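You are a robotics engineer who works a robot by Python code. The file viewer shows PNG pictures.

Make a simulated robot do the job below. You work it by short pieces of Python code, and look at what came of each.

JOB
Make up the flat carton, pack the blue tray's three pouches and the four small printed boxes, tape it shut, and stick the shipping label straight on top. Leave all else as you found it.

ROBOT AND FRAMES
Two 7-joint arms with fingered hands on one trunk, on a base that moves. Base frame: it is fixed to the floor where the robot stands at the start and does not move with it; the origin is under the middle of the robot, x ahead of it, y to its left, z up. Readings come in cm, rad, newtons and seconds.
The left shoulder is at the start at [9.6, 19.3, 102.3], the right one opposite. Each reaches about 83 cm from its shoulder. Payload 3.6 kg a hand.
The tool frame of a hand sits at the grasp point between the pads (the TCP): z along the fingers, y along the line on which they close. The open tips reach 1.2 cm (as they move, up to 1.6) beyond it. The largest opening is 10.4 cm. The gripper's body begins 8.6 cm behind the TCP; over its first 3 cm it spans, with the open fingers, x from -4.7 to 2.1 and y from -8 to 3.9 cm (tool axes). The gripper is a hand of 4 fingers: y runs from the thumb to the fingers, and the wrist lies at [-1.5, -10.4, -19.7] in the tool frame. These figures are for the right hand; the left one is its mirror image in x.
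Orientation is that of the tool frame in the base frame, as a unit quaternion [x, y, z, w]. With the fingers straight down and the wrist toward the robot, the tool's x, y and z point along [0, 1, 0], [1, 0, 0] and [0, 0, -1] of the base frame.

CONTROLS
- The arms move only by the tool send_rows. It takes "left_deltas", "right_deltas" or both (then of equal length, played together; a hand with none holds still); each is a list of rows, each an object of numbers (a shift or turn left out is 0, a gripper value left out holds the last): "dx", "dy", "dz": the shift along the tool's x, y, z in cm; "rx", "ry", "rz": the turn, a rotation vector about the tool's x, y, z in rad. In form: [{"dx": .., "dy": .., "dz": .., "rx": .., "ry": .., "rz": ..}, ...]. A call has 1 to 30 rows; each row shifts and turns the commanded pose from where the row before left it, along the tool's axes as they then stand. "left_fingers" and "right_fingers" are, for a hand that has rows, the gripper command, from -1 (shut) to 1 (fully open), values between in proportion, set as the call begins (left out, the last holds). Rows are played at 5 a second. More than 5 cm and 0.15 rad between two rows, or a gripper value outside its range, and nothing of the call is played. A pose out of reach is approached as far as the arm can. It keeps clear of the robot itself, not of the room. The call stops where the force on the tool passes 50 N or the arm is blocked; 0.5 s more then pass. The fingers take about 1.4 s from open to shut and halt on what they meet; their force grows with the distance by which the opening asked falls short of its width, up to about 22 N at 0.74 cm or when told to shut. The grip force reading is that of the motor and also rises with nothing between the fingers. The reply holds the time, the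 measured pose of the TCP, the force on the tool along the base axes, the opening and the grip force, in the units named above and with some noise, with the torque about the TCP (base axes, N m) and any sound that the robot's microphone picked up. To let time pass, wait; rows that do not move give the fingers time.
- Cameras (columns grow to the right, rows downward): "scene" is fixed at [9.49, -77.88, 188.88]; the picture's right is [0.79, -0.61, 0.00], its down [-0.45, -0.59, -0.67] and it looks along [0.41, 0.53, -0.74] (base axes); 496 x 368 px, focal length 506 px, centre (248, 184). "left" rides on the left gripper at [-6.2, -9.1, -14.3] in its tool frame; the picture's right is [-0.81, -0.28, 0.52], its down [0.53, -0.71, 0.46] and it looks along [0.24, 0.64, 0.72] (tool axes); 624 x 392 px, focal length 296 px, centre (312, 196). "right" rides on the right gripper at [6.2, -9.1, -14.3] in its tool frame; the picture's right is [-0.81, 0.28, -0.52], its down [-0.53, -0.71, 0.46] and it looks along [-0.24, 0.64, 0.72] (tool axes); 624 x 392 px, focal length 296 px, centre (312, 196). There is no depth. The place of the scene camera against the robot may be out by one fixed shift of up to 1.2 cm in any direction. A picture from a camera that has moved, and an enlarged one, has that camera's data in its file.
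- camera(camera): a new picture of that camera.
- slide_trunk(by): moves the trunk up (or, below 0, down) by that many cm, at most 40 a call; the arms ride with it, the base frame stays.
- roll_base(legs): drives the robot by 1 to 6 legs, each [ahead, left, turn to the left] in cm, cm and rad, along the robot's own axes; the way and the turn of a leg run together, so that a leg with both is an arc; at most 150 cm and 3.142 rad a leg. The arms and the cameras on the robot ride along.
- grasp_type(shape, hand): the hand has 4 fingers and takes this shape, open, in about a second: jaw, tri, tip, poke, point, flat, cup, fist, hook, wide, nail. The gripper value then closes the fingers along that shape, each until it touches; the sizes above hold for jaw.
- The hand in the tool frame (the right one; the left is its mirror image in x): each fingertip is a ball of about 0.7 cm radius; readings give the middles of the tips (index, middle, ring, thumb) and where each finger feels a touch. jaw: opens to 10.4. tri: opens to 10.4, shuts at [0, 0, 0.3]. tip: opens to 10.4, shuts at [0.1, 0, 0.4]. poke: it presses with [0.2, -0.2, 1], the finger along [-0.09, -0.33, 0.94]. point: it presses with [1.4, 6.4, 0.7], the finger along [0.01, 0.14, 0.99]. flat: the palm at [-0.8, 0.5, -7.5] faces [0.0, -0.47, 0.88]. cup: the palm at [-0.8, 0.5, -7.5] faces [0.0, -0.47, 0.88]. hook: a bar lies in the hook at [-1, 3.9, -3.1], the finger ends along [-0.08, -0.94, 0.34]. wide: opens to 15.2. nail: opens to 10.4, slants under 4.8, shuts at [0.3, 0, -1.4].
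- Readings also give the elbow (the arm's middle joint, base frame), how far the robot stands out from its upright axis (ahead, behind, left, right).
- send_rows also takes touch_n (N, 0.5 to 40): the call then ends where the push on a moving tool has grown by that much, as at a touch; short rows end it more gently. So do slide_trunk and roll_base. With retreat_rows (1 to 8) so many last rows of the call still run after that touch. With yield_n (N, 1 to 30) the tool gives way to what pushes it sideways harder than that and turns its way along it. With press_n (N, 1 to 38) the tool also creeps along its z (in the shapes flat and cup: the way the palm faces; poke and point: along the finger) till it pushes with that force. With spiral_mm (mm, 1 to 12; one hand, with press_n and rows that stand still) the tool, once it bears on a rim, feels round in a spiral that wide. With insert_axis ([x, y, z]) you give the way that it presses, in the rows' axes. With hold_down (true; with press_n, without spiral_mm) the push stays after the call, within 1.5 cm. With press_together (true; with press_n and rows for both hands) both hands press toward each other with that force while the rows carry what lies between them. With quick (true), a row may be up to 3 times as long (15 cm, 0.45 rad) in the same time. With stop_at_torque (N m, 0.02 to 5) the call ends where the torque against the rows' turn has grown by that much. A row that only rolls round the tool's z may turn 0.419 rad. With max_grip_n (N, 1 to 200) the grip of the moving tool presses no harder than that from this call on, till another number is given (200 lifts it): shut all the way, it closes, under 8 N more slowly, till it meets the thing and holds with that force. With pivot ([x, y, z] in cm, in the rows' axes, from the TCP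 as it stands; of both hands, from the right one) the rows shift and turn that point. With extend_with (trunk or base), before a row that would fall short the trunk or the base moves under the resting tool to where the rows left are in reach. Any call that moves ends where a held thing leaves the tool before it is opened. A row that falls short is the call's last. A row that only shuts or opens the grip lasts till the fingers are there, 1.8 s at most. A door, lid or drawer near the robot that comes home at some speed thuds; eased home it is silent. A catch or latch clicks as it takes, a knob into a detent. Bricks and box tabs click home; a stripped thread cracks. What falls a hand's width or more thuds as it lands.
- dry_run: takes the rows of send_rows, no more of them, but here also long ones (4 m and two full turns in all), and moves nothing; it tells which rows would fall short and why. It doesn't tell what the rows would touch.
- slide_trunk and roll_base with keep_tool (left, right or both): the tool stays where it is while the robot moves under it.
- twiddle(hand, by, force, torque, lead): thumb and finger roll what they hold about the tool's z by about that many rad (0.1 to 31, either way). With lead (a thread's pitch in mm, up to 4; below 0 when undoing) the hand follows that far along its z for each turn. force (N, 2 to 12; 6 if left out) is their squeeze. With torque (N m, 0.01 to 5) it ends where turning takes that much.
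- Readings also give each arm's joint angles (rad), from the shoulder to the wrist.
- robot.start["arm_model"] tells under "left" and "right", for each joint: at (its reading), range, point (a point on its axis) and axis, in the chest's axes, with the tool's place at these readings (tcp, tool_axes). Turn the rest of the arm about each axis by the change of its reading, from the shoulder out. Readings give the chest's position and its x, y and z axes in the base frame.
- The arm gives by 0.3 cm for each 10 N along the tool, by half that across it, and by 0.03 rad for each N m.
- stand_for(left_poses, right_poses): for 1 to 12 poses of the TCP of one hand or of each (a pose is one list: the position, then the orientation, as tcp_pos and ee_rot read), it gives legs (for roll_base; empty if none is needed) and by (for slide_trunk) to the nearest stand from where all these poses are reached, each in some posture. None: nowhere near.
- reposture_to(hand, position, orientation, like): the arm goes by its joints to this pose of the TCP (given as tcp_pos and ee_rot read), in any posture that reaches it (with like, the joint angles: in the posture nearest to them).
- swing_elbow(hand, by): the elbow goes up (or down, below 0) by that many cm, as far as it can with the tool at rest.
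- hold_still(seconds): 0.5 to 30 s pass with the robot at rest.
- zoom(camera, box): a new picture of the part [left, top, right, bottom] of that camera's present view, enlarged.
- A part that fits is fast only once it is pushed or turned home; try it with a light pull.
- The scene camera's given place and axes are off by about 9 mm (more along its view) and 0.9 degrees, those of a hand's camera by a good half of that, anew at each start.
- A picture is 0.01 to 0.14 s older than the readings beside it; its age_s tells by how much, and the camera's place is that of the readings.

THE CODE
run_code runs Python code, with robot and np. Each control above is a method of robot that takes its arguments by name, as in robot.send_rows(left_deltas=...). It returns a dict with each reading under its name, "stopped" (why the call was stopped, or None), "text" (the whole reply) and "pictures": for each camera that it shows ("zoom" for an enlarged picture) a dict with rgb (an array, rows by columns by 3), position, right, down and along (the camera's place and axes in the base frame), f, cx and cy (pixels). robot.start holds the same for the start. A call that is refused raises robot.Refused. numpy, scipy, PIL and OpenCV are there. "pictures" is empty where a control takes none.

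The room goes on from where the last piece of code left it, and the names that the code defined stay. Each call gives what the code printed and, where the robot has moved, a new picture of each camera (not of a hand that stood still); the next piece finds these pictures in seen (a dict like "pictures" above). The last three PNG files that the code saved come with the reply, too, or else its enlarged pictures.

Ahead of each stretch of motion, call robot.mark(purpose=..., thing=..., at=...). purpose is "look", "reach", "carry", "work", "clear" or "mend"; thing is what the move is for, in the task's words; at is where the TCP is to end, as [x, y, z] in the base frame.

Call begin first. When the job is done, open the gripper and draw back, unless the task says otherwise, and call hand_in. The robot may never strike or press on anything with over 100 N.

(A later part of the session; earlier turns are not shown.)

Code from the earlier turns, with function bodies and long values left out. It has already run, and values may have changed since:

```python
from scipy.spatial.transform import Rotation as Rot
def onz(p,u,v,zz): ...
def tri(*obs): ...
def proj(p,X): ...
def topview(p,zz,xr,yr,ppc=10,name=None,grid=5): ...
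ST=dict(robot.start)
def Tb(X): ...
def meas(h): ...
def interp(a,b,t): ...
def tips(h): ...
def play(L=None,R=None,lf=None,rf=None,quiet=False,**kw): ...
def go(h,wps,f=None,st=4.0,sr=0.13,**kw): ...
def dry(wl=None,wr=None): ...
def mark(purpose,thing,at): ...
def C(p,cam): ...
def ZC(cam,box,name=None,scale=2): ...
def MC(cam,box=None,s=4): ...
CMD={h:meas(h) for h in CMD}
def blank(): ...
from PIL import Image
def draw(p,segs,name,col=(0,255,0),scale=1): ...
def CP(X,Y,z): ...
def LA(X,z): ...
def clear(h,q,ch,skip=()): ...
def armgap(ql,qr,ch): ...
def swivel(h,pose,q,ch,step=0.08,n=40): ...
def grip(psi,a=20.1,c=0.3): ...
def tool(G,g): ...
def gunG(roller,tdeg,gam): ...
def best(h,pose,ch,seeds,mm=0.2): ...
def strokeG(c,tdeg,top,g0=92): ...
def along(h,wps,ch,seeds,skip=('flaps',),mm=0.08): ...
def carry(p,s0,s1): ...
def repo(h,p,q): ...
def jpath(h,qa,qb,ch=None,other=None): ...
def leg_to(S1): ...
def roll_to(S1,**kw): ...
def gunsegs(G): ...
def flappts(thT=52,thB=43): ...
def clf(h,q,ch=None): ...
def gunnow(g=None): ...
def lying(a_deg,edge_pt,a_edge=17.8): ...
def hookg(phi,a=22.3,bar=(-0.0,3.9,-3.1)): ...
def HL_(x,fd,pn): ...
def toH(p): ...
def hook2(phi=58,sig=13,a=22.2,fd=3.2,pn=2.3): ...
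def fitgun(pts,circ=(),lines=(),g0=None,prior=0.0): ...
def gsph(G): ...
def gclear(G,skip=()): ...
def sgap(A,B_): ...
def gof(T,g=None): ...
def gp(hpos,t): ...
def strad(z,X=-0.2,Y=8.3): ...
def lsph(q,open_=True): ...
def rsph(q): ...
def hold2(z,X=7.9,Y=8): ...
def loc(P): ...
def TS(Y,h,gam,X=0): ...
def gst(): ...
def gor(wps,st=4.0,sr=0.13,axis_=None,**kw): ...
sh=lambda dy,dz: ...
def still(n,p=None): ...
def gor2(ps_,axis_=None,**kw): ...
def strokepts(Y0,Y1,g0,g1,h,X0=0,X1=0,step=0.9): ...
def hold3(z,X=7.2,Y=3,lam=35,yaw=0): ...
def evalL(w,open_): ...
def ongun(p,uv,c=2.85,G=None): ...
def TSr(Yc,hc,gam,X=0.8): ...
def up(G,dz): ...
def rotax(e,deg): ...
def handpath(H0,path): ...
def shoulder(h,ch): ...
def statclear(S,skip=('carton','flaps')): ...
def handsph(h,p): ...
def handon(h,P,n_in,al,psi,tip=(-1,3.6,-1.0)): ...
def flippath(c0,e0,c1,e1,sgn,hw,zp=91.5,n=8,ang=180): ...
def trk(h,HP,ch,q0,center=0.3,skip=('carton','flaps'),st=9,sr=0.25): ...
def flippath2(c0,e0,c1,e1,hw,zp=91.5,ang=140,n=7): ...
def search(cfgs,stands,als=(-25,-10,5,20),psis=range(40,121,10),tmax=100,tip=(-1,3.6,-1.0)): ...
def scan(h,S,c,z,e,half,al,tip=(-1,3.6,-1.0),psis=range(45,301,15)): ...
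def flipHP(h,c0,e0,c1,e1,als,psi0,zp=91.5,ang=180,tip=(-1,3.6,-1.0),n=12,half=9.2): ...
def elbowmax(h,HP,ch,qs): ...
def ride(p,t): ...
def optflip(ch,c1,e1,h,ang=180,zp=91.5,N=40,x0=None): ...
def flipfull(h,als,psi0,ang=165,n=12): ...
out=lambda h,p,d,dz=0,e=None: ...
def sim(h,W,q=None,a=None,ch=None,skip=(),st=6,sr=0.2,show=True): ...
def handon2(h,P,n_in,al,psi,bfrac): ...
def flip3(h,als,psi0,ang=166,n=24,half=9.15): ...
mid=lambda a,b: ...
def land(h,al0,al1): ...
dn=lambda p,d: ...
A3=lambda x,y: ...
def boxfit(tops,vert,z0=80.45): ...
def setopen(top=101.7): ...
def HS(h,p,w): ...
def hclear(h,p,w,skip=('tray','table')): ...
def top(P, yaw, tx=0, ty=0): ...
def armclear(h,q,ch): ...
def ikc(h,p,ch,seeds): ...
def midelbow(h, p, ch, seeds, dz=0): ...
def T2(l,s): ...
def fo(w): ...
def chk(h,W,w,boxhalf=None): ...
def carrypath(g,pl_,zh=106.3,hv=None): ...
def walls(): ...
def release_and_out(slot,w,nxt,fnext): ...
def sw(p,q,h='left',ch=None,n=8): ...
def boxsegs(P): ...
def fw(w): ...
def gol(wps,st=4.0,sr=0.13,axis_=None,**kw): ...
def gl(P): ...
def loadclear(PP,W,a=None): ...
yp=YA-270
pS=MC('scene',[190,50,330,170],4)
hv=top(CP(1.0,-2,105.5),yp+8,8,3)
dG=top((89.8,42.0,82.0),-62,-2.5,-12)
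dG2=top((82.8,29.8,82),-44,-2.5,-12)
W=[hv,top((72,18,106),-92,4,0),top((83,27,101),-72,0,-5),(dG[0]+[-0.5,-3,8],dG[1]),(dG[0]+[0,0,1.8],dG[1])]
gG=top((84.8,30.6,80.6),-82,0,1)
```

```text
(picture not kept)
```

```python
dG=top((89.8,42.0,81.9),-62,-1.5,-12);dG2=top((82.9,29.8,81.9),-44,-1.5,-12)
W[-2]=(W[-2][0],dG[1]);W[-1]=(dG[0]+[0,0,1.8],dG[1])
mark('reach','Gayo pouch',dG[0])
r=go('left',W,f=fw(5),st=4,sr=0.12)
if not r['stopped'] and Tb(ST['left_elbow'])[1]<54.5:
    r=go('left',[dG],st=0.8,touch_n=2.0);print(tips('left'))
    CMD['left']=(meas('left')[0],dG[1]);p0=CMD['left'][0].copy();dG2=(np.r_[dG2[0][:2],p0[2]],dG2[1])
    mark('work','Gayo pouch',dG2[0])
    r=gol([(p0+[-0.1,-0.1,0],dG[1]),(p0+[-0.4,-0.5,0],dG[1]),interp((p0,dG[1]),dG2,0.5),dG2],st=1.0,press_n=3,axis_=(0,0,-1))
    print(tips('left'))
p=MC('left',s=2);Image.fromarray(p['rgb']).save('a.png')
pS=MC('scene',[190,50,330,170],4);topview(pS,81.0,(72,110),(15,63),ppc=22,name='b.png')
```

```text
t 580.3 stopped: None
  left p [89.7  42.03 84.  ] err [-0.1   0.03  0.3 ] 0.5deg F [-0.51  0.02 -0.3 ] M [ 0.01  0.   -0.02] gap 4.95 grip 0.1 
      q [ 1.82  0.85 -1.63  0.96  2.15 -0.79 -1.28] elbow [ 54.29  52.63 111.3 ]
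  > left joints allow a turn about the tool's z of: [0.349, -0.349]
  > stops so far: 1
t 581.4 stopped: None
  left p [89.92 42.   82.15] err [0.12 0.   0.25] 0.5deg F [-0.56 -0.3   1.  ] M [-0.03 -0.01  0.  ] gap 4.94 grip 0.1 
      q [ 1.77  0.82 -1.6   0.89  2.17 -0.78 -1.33] elbow [ 54.82  51.92 110.09]
  > left joints allow a turn about the tool's z of: [0.349, -0.349]
  > stops so far: 1
[[90.98 38.96 81.67]
 [92.46 39.68 82.06]
 [93.76 40.37 82.74]
 [88.54 44.94 81.79]]
t 585.3 stopped: None
  left p [82.7  29.83 81.93] err [-0.2   0.03 -0.22] 0.4deg F [0.11 1.74 4.2 ] M [0.05 0.03 0.  ] gap 4.95 grip 0.2 
      q [ 1.93  0.9  -1.89  1.65  0.98 -0.54  0.36] elbow [ 53.74  53.43 112.93]
  > left joints allow a turn about the tool's z of: [0.0, -3.316]
  > stops so far: 1
[[84.7  27.25 81.43]
 [85.84 28.43 81.87]
 [86.85 29.49 82.56]
 [80.47 32.18 81.54]]
at 585 s; pictures: scene, left, a.png, b.png
```

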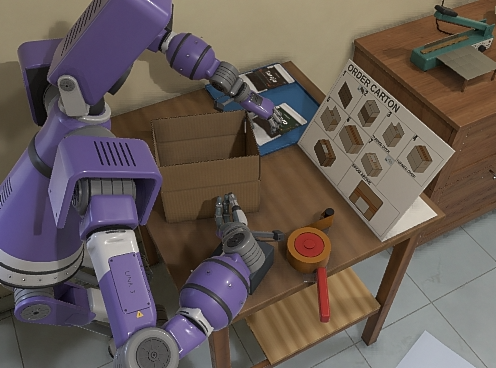

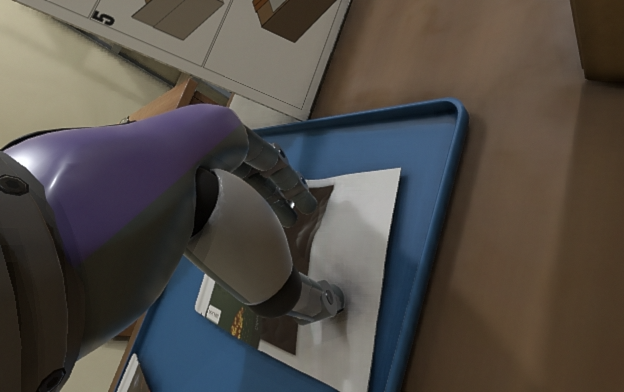

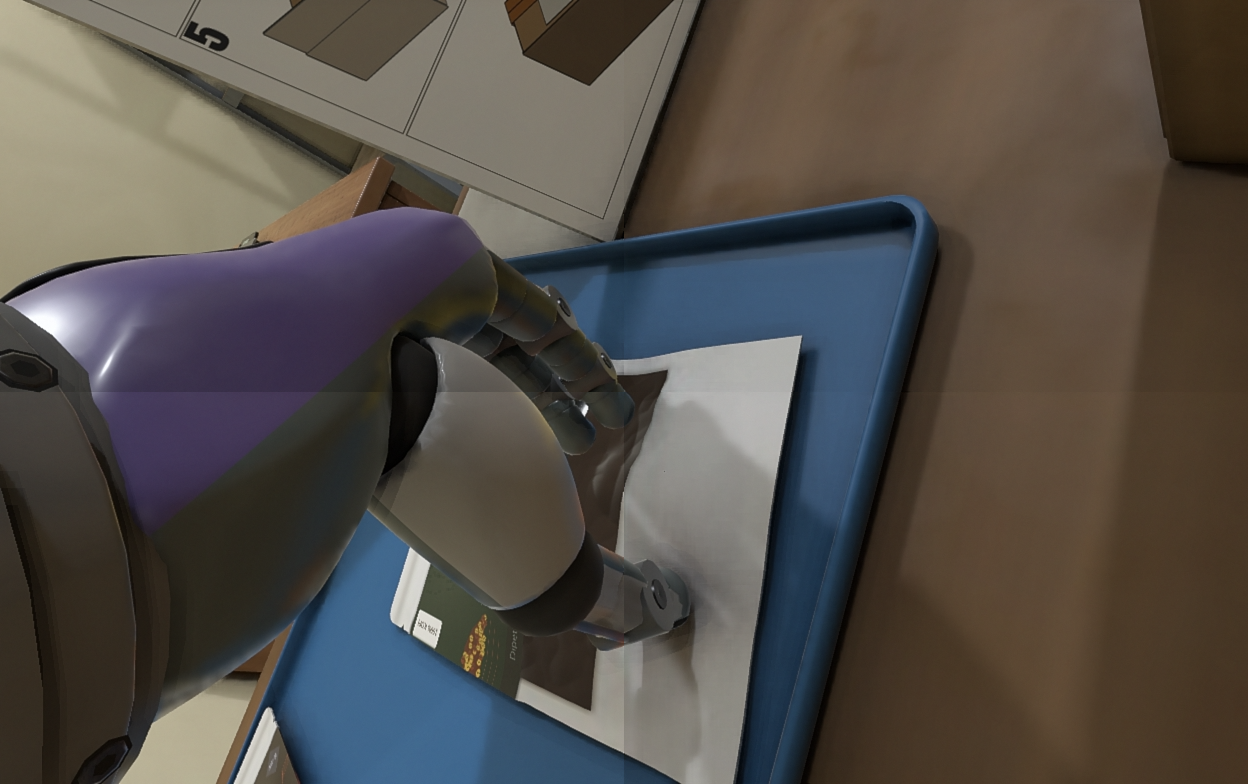

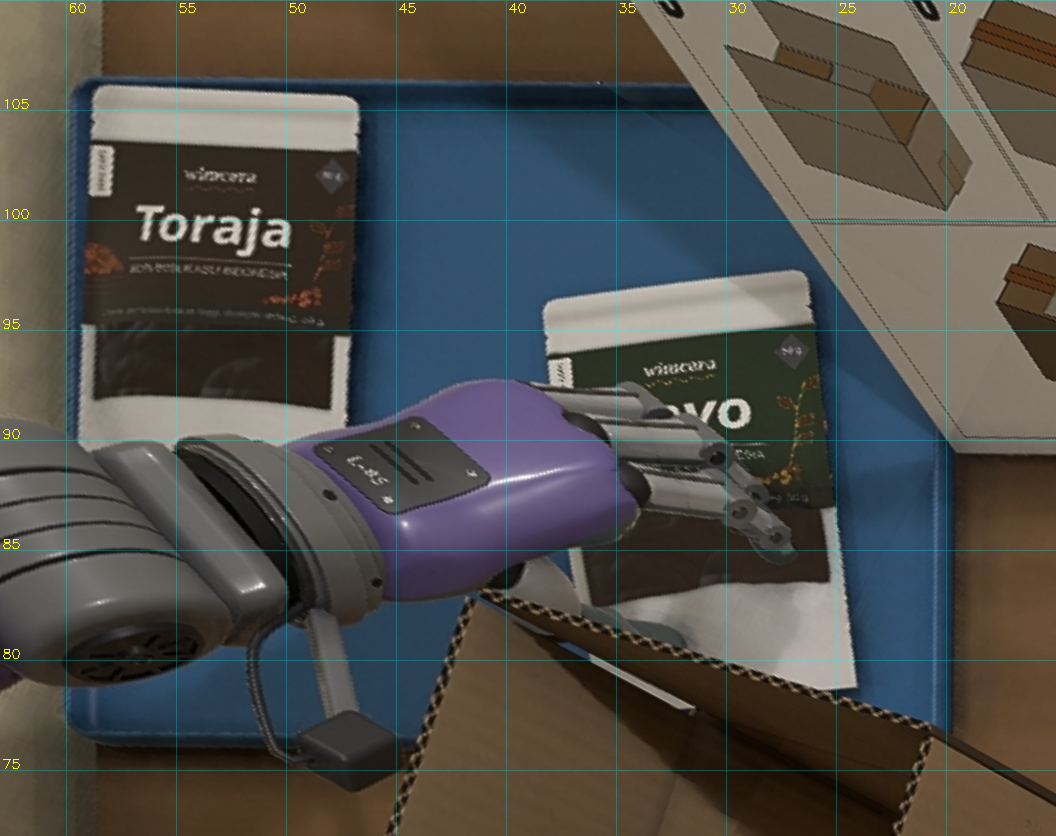

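```python
print([onz(p,*x,80.95).round(2) for x in [(801,336),(615,360),(390,625),(516,702),(672,780)]])
gG=top((84.6,30.85,80.2),-83.6,0,2)
m=CMD['left'];W=[(m[0]+[0.2,0.1,1.5],m[1]),(gG[0]+[-0.3,0,3.6],interp(m,gG,0.75)[1]),(gG[0]+[0,0,2.6],gG[1])]
d=dry(W+[gG])
if 'every row is in reach' in d['text']:
    mark('reach','Gayo pouch',gG[0])
    r=go('left',W,f=fw(13.2),st=1.5,sr=0.12)
    p=MC('left',s=2);T=tips('left');print(T);draw(p,[(t,np.array([t[0],t[1],80.95])) for t in T],'a.png')
```

```text
[array([78.78, 24.36, 80.95]), array([86.27, 25.36, 80.95]), array([95.5 , 38.51, 80.95]), array([85.46, 37.26, 80.95]), array([78.9 , 36.1 , 80.95])]
every row is in reach
left fingertips at the last pose, as now bent (base frame): [[87.9, 13.2, 79.5], [89.6, 13.1, 79.5], [91.2, 12.9, 79.9], [88.9, 19.7, 79.7]]
t 587.6 stopped: None
  left p [84.68 30.84 82.66] err [ 0.08 -0.01 -0.14] 0.3deg F [-0.15 -0.33  0.  ] M [ 0.01 -0.01 -0.01] gap 13.2 grip 0.1 
      q [ 1.8   0.62 -1.58  0.82  2.19 -1.15 -1.4 ] elbow [ 58.12  46.35 109.77]
  > left joints allow a turn about the tool's z of: [0.175, -0.698]
  > stops so far: 1
[[84.86 23.51 83.31]
 [86.57 23.63 83.13]
 [88.3  23.78 83.52]
 [83.94 38.2  83.35]]
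at 588 s; pictures: scene, left, a.png
```

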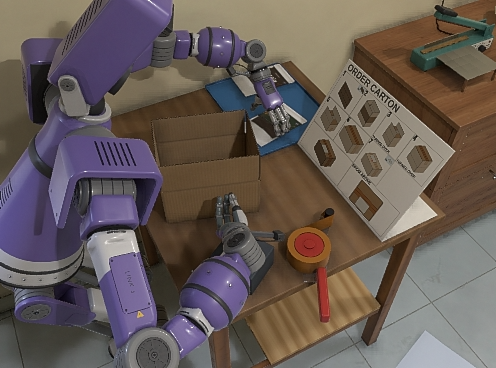

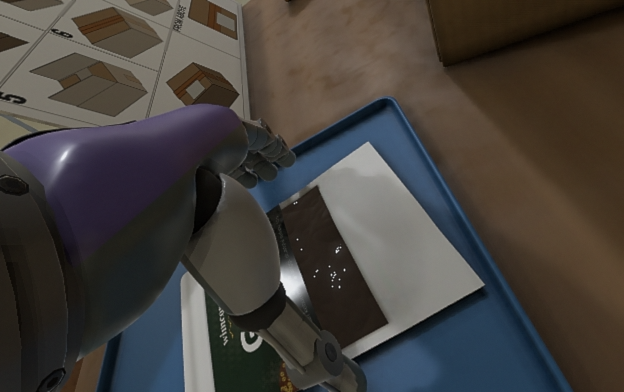

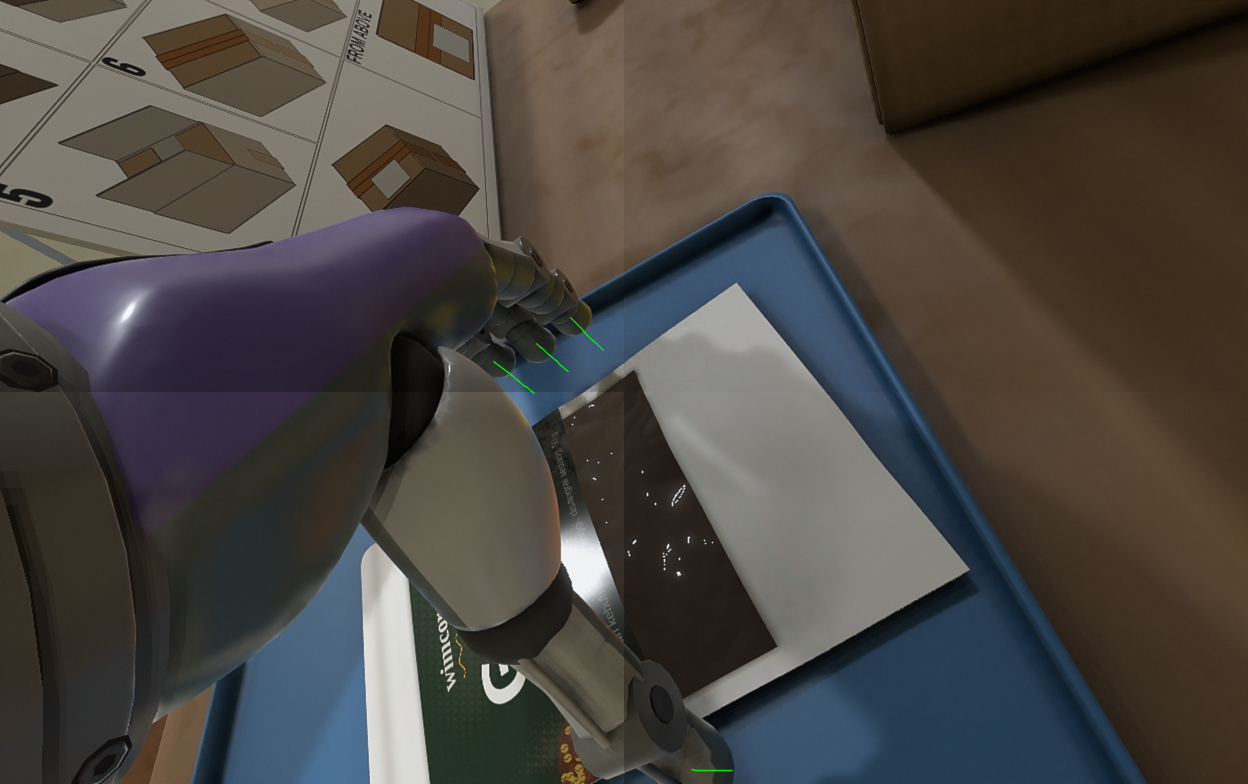

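```python
print([onz(p,*x,80.95).round(2) for x in [(737,283),(610,372),(969,571),(703,717)]])
gG=(gG[0]+[0,0.2,0],gG[1])
r=go('left',[gG],st=0.9,touch_n=3);print(tips('left'))
CMD['left']=(meas('left')[0],gG[1]);p0=CMD['left'][0].copy()
r=play(L=[(p0+[0,0,z],gG[1]) for z in(0.0,0.2,0.4,0.5,0.5,0.5,0.5)],lf=fw(2.5),max_grip_n=20,press_n=7)
CMD['left']=(meas('left')[0],gG[1])
print(ST['left_fingertips'],tips('left'))
p=C(robot.camera(camera='left')['pictures']['left'],'left');Image.fromarray(p['rgb']).resize((1248,784),Image.LANCZOS).save('a.png');pr=ZC('right',[20,110,180,220],'b.png',2);ps=ZC('scene',[235,95,315,160],'c.png',2)
```

```text
[array([79.03, 23.8 , 80.95]), array([84.76, 24.75, 80.95]), array([76.97, 35.69, 80.95]), array([84.35, 36.94, 80.95])]
t 589.3 stopped: stopped in row 3 (left hand): the force on the tool changed by as much as was asked; the commanded pose now lies on the row's line, as far along as the tool got
  left p [84.73 31.12 80.89] err [0.13 0.07 0.69] 0.2deg F [0.16 0.84 0.5 ] M [-0.05 -0.01  0.01] gap 13.13 grip 0.0 
      q [ 1.76  0.59 -1.55  0.75  2.19 -1.15 -1.44] elbow [ 58.24  45.55 108.68]
  > left_touch: [-, [1.65, 7.69, 0.24], -, -]
  > left joints allow a turn about the tool's z of: [0.175, -0.698]
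  > stops so far: 1
  > stopped in row 3 (left hand): the force on the tool changed by as much as was asked; the commanded pose now lies on the row's line, as far along as the tool got
[[84.92 23.78 81.53]
 [86.57 23.94 81.38]
 [88.36 24.06 81.74]
 [83.97 38.47 81.59]]
t 591.6 stopped: None
  left p [84.81 30.91 81.53] err [ 0.09 -0.21  0.14] 0.8deg F [ 0.89 -2.89  9.5 ] M [-0.22 -0.15 -0.02] gap 9.22 grip 6.2 
      q [ 1.77  0.6  -1.55  0.78  2.19 -1.15 -1.43] elbow [ 58.07  45.86 109.1 ]
  > left_mean force: [-0.41, -2.84, 7.36]
  > left_touch: [-, [1.31, 2.59, 1.07], -, -]
  > right_mean force: [-0.04, 0.23, -0.18]
  > left joints allow a turn about the tool's z of: [0.175, -0.698]
  > stops so far: 1
[[-0.58, 6.42, -0.08], [1.04, 2.81, 0.31], [2.78, 4.76, -0.05], [-0.04, -6.14, -0.01]] [[84.95 24.46 81.69]
 [86.15 28.23 81.22]
 [88.11 26.49 81.56]
 [84.09 37.   81.48]]
at 593 s; pictures: scene, left, a.png, b.png, c.png
```

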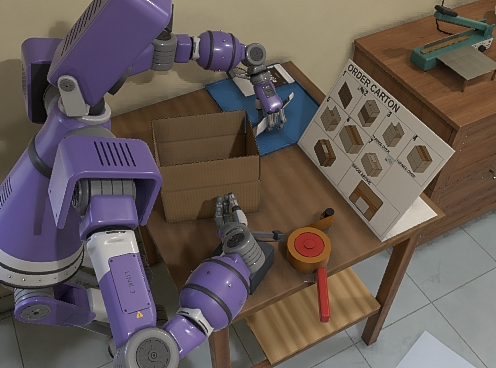

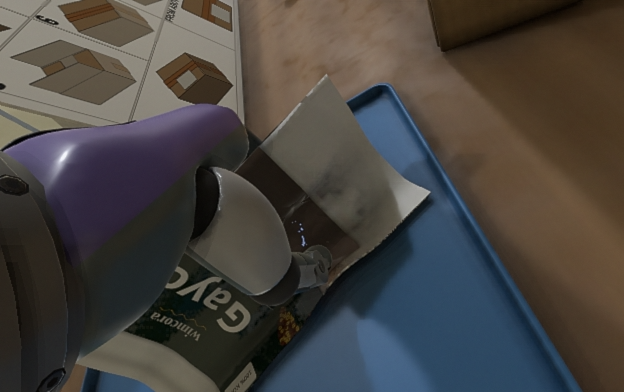

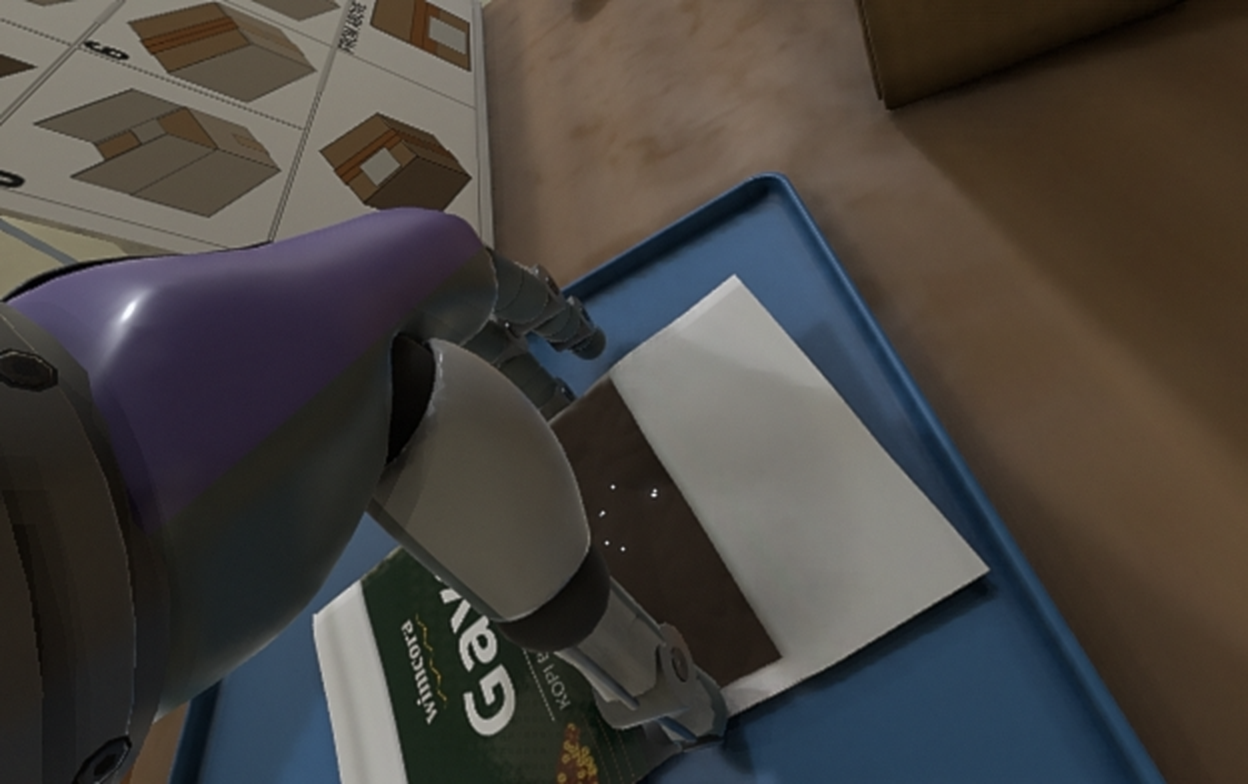

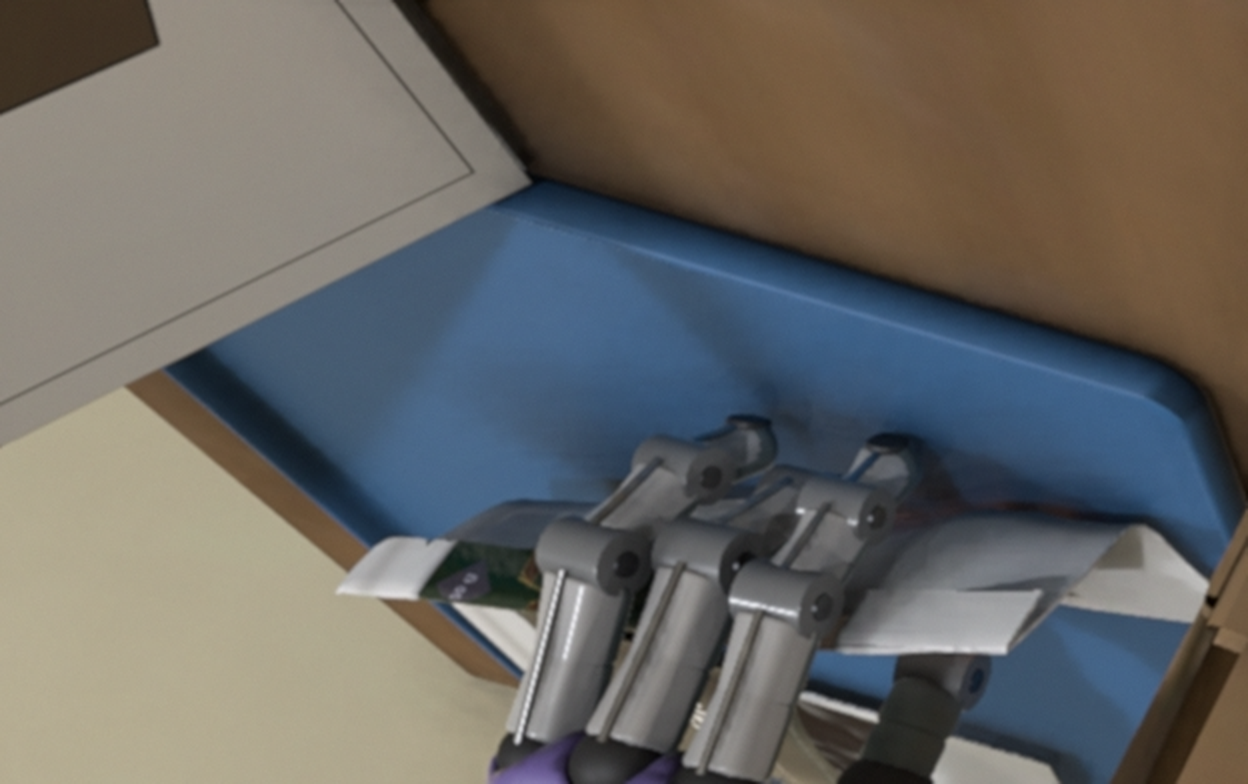

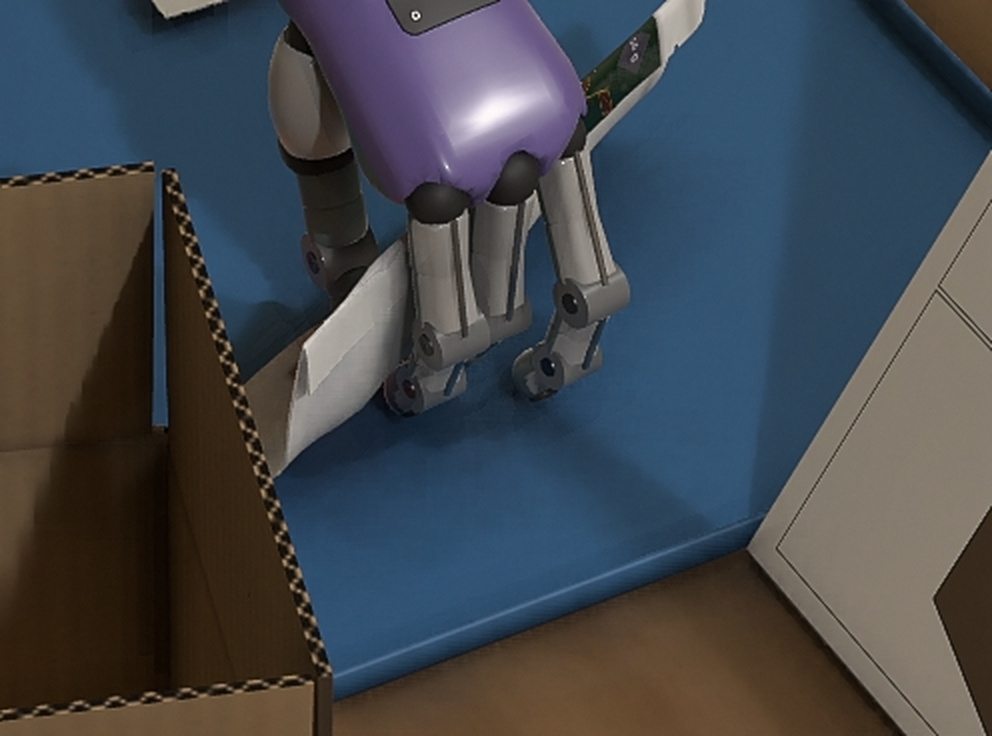

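```python
c=CMD['left']
r=play(L=[c]*4,lf=-1,max_grip_n=11,press_n=2)
CMD['left']=(meas('left')[0],gG[1])
print(ST['left_fingertips'],tips('left'))
p=C(robot.camera(camera='left')['pictures']['left'],'left');Image.fromarray(p['rgb']).resize((1248,784),Image.LANCZOS).save('a.png');pr=ZC('right',[20,130,200,260],'b.png',2);ps=ZC('scene',[235,85,325,160],'c.png',2)
```

```text
t 594.6 stopped: None
  left p [84.79 30.95 81.5 ] err [-0.03  0.05 -0.03] 0.2deg F [-0.3  -0.05  1.7 ] M [ 0.05  0.01 -0.03] gap 1.12 grip 11.2 
      q [ 1.77  0.6  -1.55  0.78  2.17 -1.16 -1.42] elbow [ 57.86  45.85 109.03]
  > left_mean force: [-0.32, -0.46, 3.68]
  > left_touch: [-, [0.67, -0.37, 1.07], -, -]
  > right_mean force: [0.07, -0.11, 0.12]
  > left joints allow a turn about the tool's z of: [0.175, -0.698]
  > stops so far: 1
[[-0.48, 1.35, 0.17], [1.08, -0.3, 0.34], [2.69, 2.53, -0.01], [-0.48, -0.99, 0.0]] [[84.45 29.56 81.34]
 [85.81 31.37 81.13]
 [87.74 28.74 81.42]
 [84.2  31.88 81.52]]
at 595 s; pictures: scene, left, a.png, b.png, c.png
```

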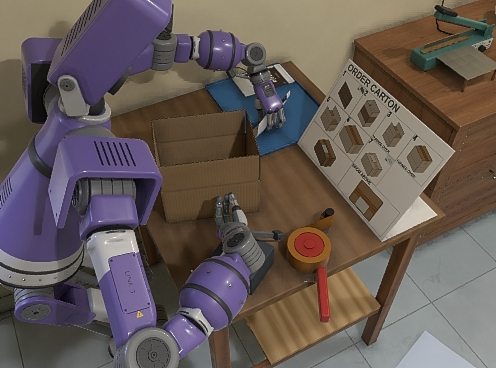

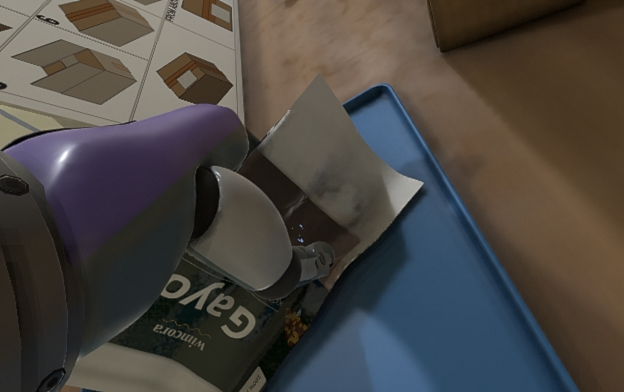

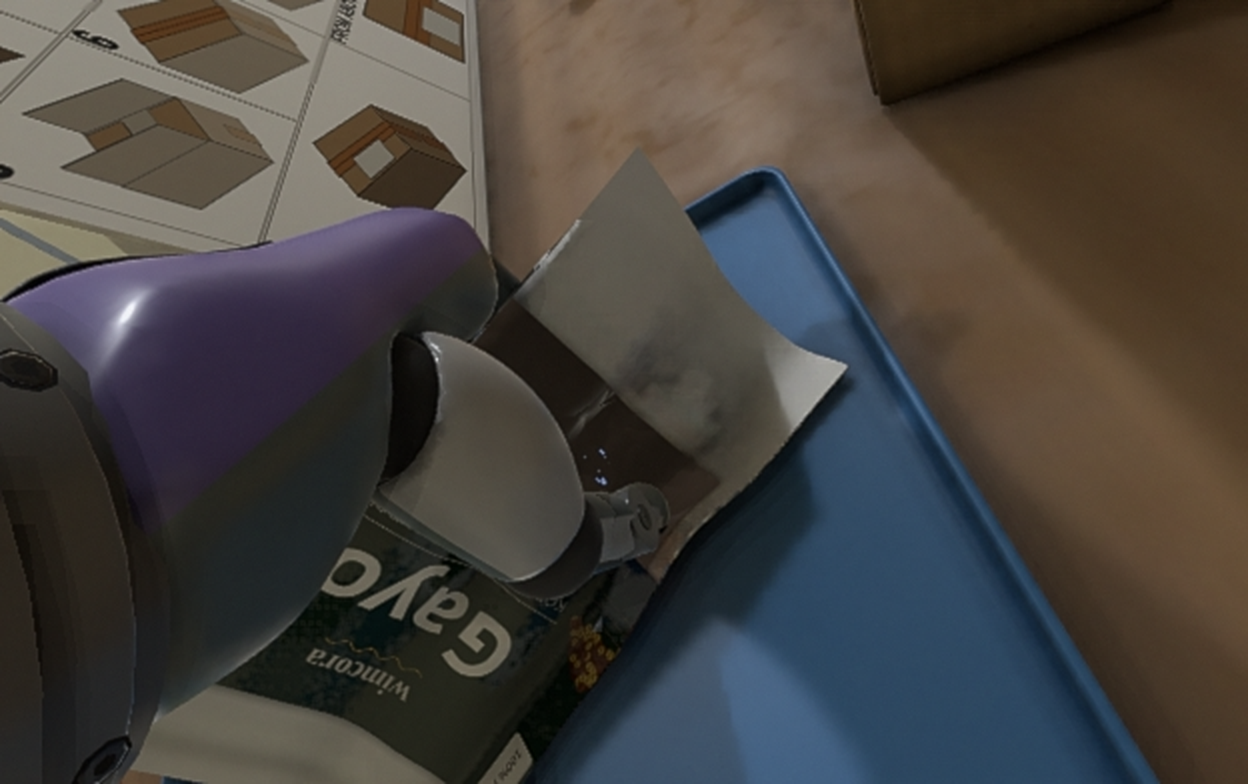

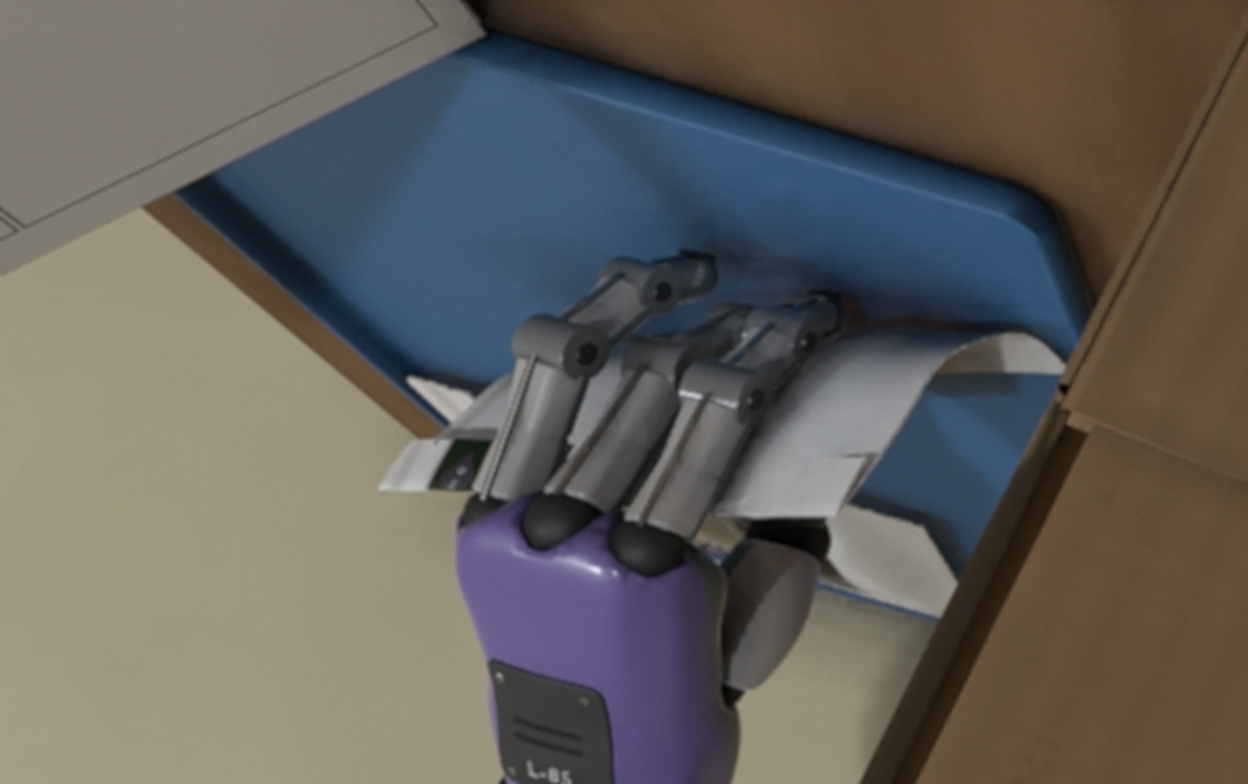

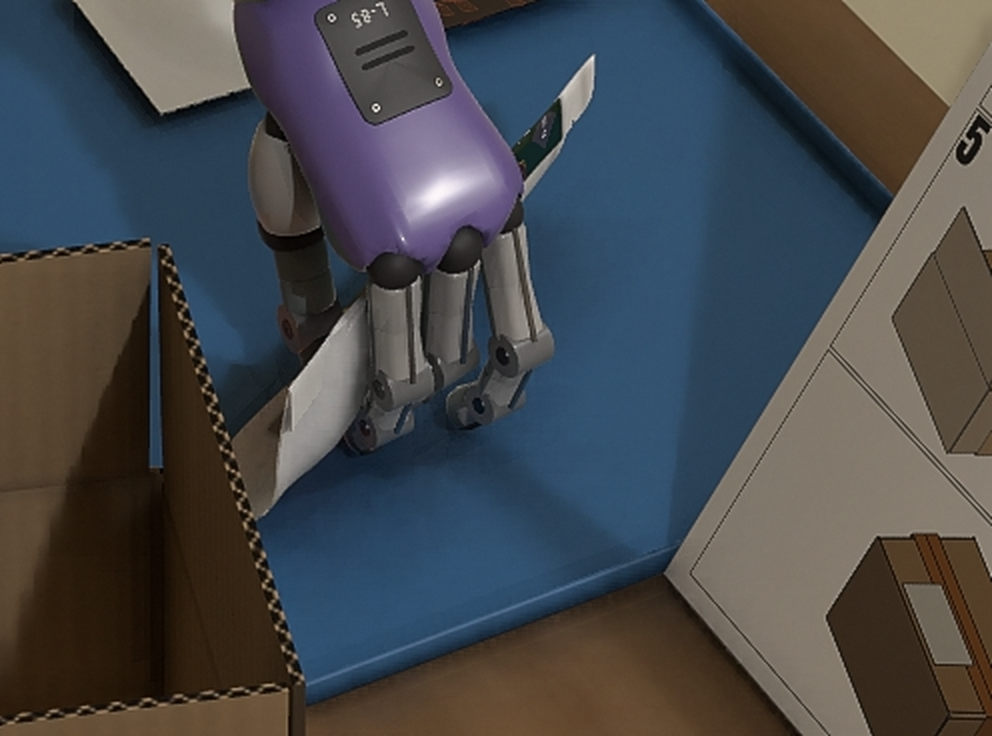

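```python
p0=CMD['left'][0].copy()
mark('carry','Gayo pouch',CP(0,2,86.5))
r=go('left',[(p0+[0,0,0.6],gG[1]),(p0+[0,-0.2,2.2],gG[1]),(p0+[0,-1.5,9],gG[1])],st=1.8)
print(ST['left_fingertips'])
p=C(robot.camera(camera='left')['pictures']['left'],'left');Image.fromarray(p['rgb']).resize((1248,784),Image.LANCZOS).save('a.png');pr=ZC('right',[0,130,240,330],'b.png',2);ps=ZC('scene',[220,65,330,160],'c.png',2)
```

```text
t 596.6 stopped: None
  left p [84.6  29.57 90.29] err [-0.18  0.12 -0.21] 0.3deg F [ 0.18 -0.48 -1.6 ] M [-0.02  0.01  0.  ] gap 1.02 grip 11.0 
      q [ 1.93  0.68 -1.57  0.99  2.14 -1.21 -1.22] elbow [ 57.93  48.08 113.65]
  > left joints allow a turn about the tool's z of: [0.349, -3.491]
  > stops so far: 1
[[-0.48, 1.35, 0.17], [1.08, -0.22, 0.28], [2.7, 2.05, 0.05], [-0.38, -0.68, 0.08]]
at 597 s; pictures: scene, left, a.png, b.png, c.png
```

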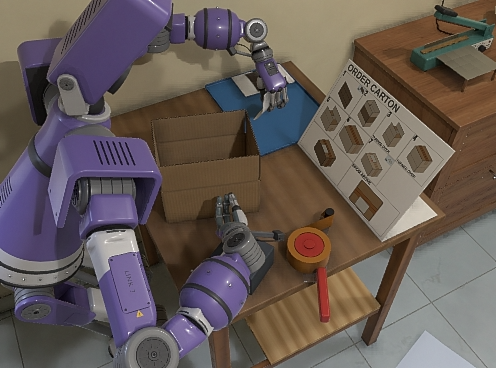

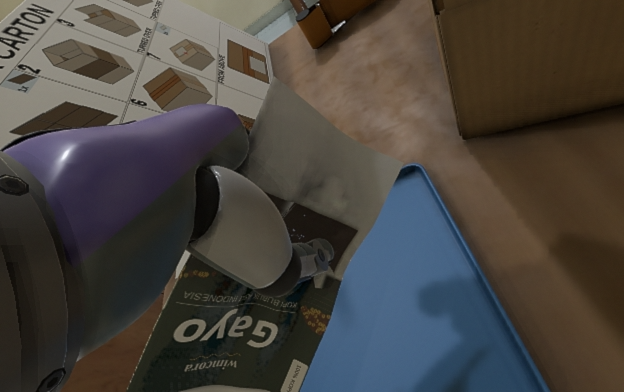

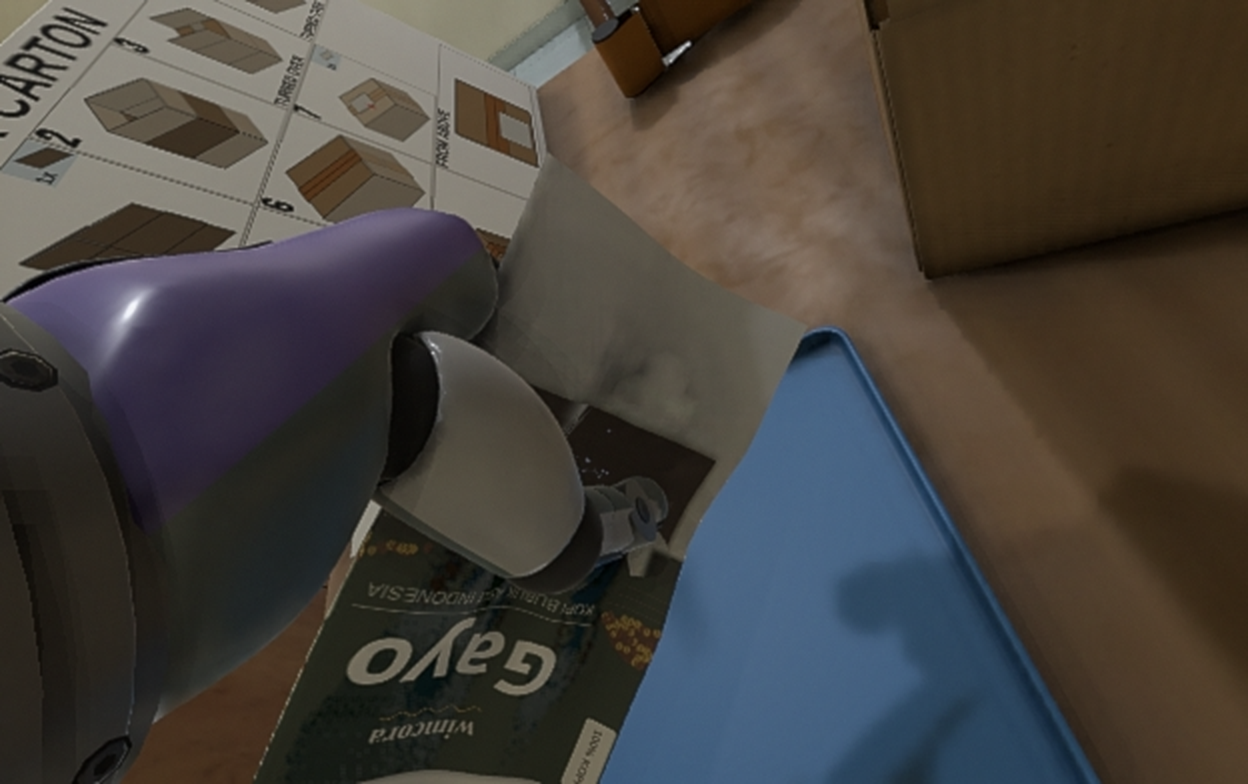

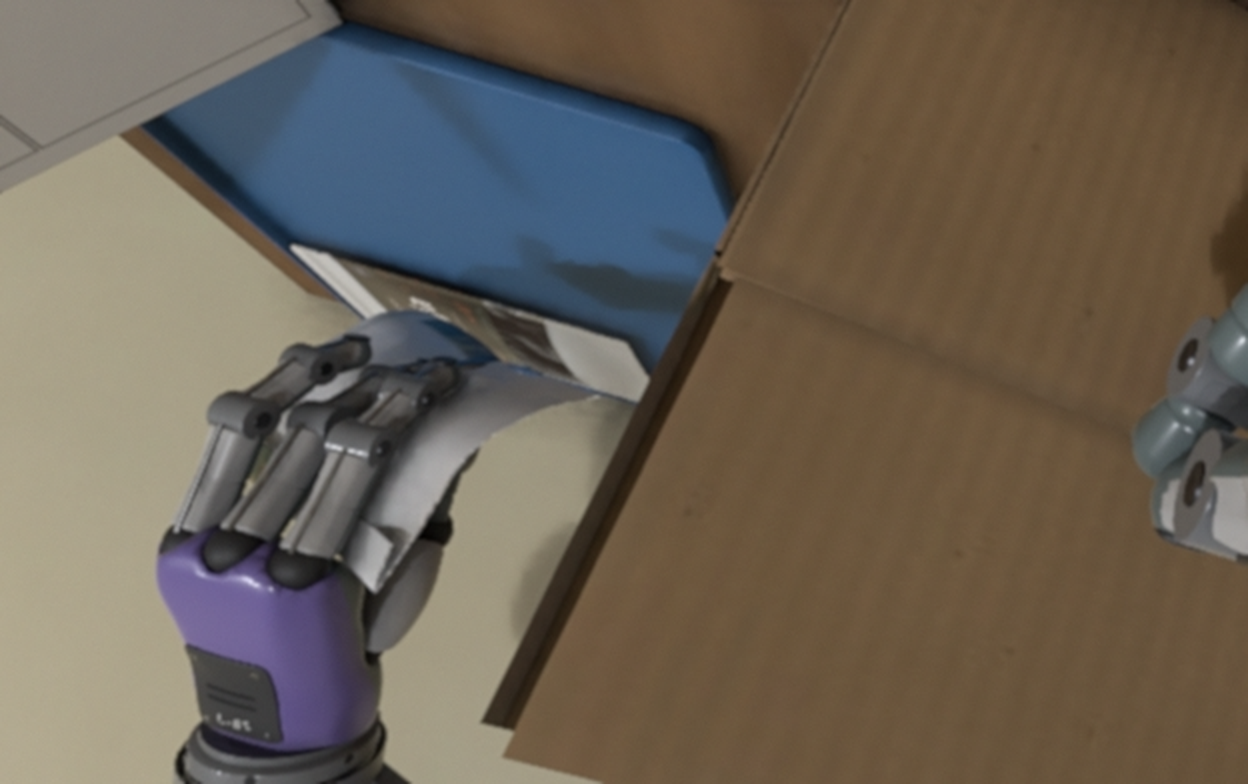

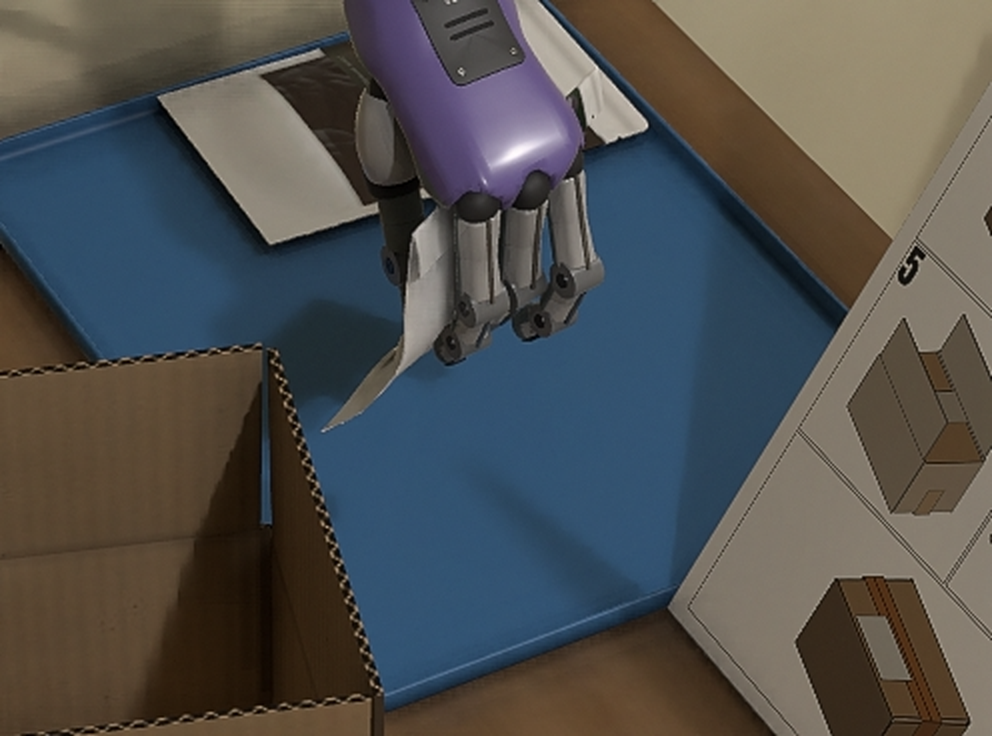

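```python
m=meas('left');p2=dict(p);p2['f']*=2;p2['cx']*=2;p2['cy']*=2
E=[tri((p2,807,322),(pr,598,397),(ps,322,432)),tri((p2,552,153),(pr,378,590),(ps,413,230))];print(E)
E=[m[1].T@(e[0]-m[0]) for e in E];print(E)
# fit a plane through the sheet from known print features
from scipy.optimize import least_squares
# features: (along length from bottom, across from left edge) and pixel
F_=[(0,0,807,322),(0,12,552,153),(4.9,0.65,714,462),(8.3,0,684,557),(14.4,0.1,614,727)]
def res(x):
    R_=Rot.from_rotvec(x[:3]).as_matrix();return np.concatenate([proj(p2,m[0]+m[1]@(x[3:]+R_@np.array([a,b,0])))-[u,v] for a,b,u,v in F_]+[8*(x[3:]-E[0]),8*(x[3:]+R_@np.array([0,12,0])-E[1])])
best=min((least_squares(res,np.r_[Rot.random(random_state=i).as_rotvec(),E[0]]) for i in range(12)),key=lambda s:s.cost)
R_=Rot.from_rotvec(best.x[:3]).as_matrix();PP=np.array([best.x[3:]+R_@np.array([a,b,0]) for a in(0,9.5,19) for b in(0,12)]);print(best.cost,PP,'long axis',R_[:,0],m[1]@R_[:,0])
blank()
```

```text
[(array([77.48, 26.5 , 89.8 ]), [0.11, 0.07, 0.05]), (array([80.84, 25.86, 98.49]), [0.18, 0.08, 0.18])]
[array([-7.41,  2.25,  0.72]), array([-4.42,  3.23, -8.07])]
761.7688067155785 [[-6.99  3.11  2.24]
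 [-4.95  0.77 -9.35]
 [ 0.91 -1.6   4.59]
 [ 2.96 -3.94 -7.  ]
 [ 8.82 -6.31  6.94]
 [10.87 -8.66 -4.65]] long axis [ 0.83 -0.5   0.25] [ 0.76  0.59 -0.27]
at 597 s; pictures: x.png
```

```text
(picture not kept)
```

```python
PP=np.array([E[0],E[1],[1,-2.3,3],[9.5,-6.5,6],[11,-6.5,-4]])
for yw,X,Y,tx,ty in [(-130,0.5,2.0,16,-4),(-135,0.5,2.0,16,-4)]:
    slotP=top(CP(X,Y,86.5),yw,tx,ty)
    W=[top((83,24,105),-100,-4,0),top((73,16,109.5),-120,-2,0),top(CP(X-0.7,Y,108),yw,6,ty),top(CP(X-0.5,Y,96),yw,13,ty)]
    chk('left',W+[slotP],1);loadclear(PP,W+[slotP]);d=dry(W+[slotP])
blank()
```

```text
[ 83.  24. 105.] m 0.52 arm (8.8, 'wall') hand (4.3, 'card', 8) load 99.0 [59.0, 45.0, 121.0]
   [ 73.  16. 110.] m 0.47 arm (10.9, 'wall') hand (6.3, 'wF', 0) load 99.0 [59.0, 44.0, 122.0]
   [ 55.  16. 108.] m 0.38 arm (6.3, 'wall') hand (6.5, 'wF', 6) load 99.0 [56.0, 50.0, 124.0]
   [56. 16. 96.] m 0.26 arm (6.5, 'wall') hand (2.8, 'wR', 8) load 99.0 [58.0, 49.0, 118.0]
   [56. 16. 86.] m 0.26 arm (2.8, 'wL') hand (-1.4, 'wL', 18) load 99.0 [58.0, 48.0, 113.0]
   load (5.2, 'wF') [ 13.52 -30.64  98.56] [ 25.66 -14.09 113.28]
   load (2.9, 'card') [  3.98 -26.32 103.28] [ 10.77  -6.65 117.68]
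   load (1.8, 'wF') [ -2.29 -10.09 103.39] [  3.03   9.62 115.36]
   load (2.1, 'wF') [-2.91 -9.87 92.28] [  3.71   9.55 102.82]
   load (2.1, 'wF') [-2.73 -9.93 83.18] [ 4.38  9.52 93.05]
every row is in reach
left fingertips at the last pose, as now bent (base frame): [[56.4, 6.5, 85.7], [58.5, 6.2, 86.1], [57.8, 3.5, 85.9], [57.8, 7.6, 86.4]]
   [ 83.  24. 105.] m 0.52 arm (8.8, 'wall') hand (4.3, 'card', 8) load 99.0 [59.0, 45.0, 121.0]
   [ 73.  16. 110.] m 0.47 arm (10.9, 'wall') hand (6.3, 'wF', 0) load 99.0 [59.0, 44.0, 122.0]
   [ 55.  16. 108.] m 0.4 arm (6.8, 'wall') hand (6.5, 'wF', 6) load 99.0 [56.0, 50.0, 124.0]
   [56. 16. 96.] m 0.28 arm (7.0, 'wall') hand (2.8, 'wR', 8) load 99.0 [58.0, 49.0, 118.0]
   [56. 16. 86.] m 0.28 arm (2.8, 'wL') hand (-1.6, 'wL', 18) load 99.0 [58.0, 48.0, 113.0]
   load (5.2, 'wF') [ 13.52 -30.64  98.56] [ 25.66 -14.09 113.28]
   load (2.9, 'card') [  3.98 -26.32 103.28] [ 10.77  -6.65 117.68]
   load (1.7, 'wF') [ -1.76 -10.21 103.39] [  2.     9.54 115.36]
   load (1.9, 'wF') [ -2.34 -10.15  92.28] [  2.66   9.46 102.82]
   load (1.8, 'wF') [ -2.16 -10.23  83.18] [ 3.33  9.42 93.05]
every row is in reach
left fingertips at the last pose, as now bent (base frame): [[56.3, 6.6, 85.7], [58.4, 6.1, 86.1], [57.5, 3.5, 85.9], [57.9, 7.6, 86.4]]
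at 597 s; pictures: scene, x.png
```

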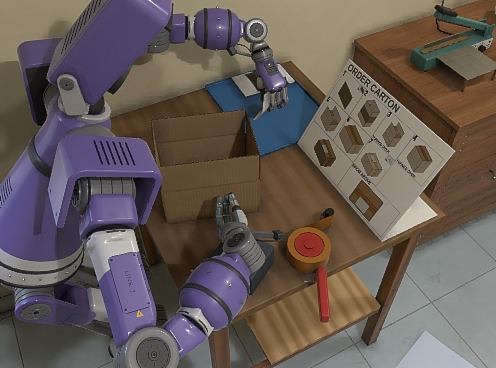

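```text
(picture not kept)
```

```python
yw=-126;slotP=top(CP(0.4,2.0,87.0),yw,23,-2)
W=[top((83,24,105),-100,-4,0),top((73,16,109.8),-118,-2,0),top(CP(-0.2,2,108),yw,8,-2),top(CP(0.2,2,96),yw,19,-2)]
chk('left',W[-1:]+[slotP],1);print(hclear('left',slotP,7));d=dry(W+[slotP])
if 'every row is in reach' in d['text']:
    r=go('left',W,st=3.2,sr=0.09)
    p=C(robot.camera(camera='left')['pictures']['left'],'left');draw(p,walls(),'a.png',scale=2);ps=ZC('scene',[130,60,300,230],'b.png',2)
```

```text
[56. 16. 96.] m 0.26 arm (4.0, 'wall') hand (-1.6, 'wL', 11) load 99.0 [59.0, 47.0, 118.0]
   [56. 16. 87.] m 0.26 arm (3.1, 'wL') hand (1.5, 'wL', 18) load 99.0 [59.0, 46.0, 112.0]
(1.5, 'wL', 18)
every row is in reach
left fingertips at the last pose, as now bent (base frame): [[56.4, 6.4, 86.1], [58.5, 6.2, 86.6], [58.1, 3.5, 86.1], [57.7, 7.5, 87.0]]
t 601.3 stopped: None
  left p [55.61 16.18 95.92] err [-0.01  0.14 -0.08] 0.4deg F [ 0.38 -0.44 -0.6 ] M [-0.01 -0.01  0.02] gap 0.92 grip 11.1 
      q [ 2.23  0.65 -1.71  2.25  1.8  -1.18 -0.58] elbow [ 58.43  47.07 121.01]
  > left joints allow a turn about the tool's z of: [3.142, -0.524]
  > stops so far: 1
at 601 s; pictures: scene, left, a.png, b.png
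```

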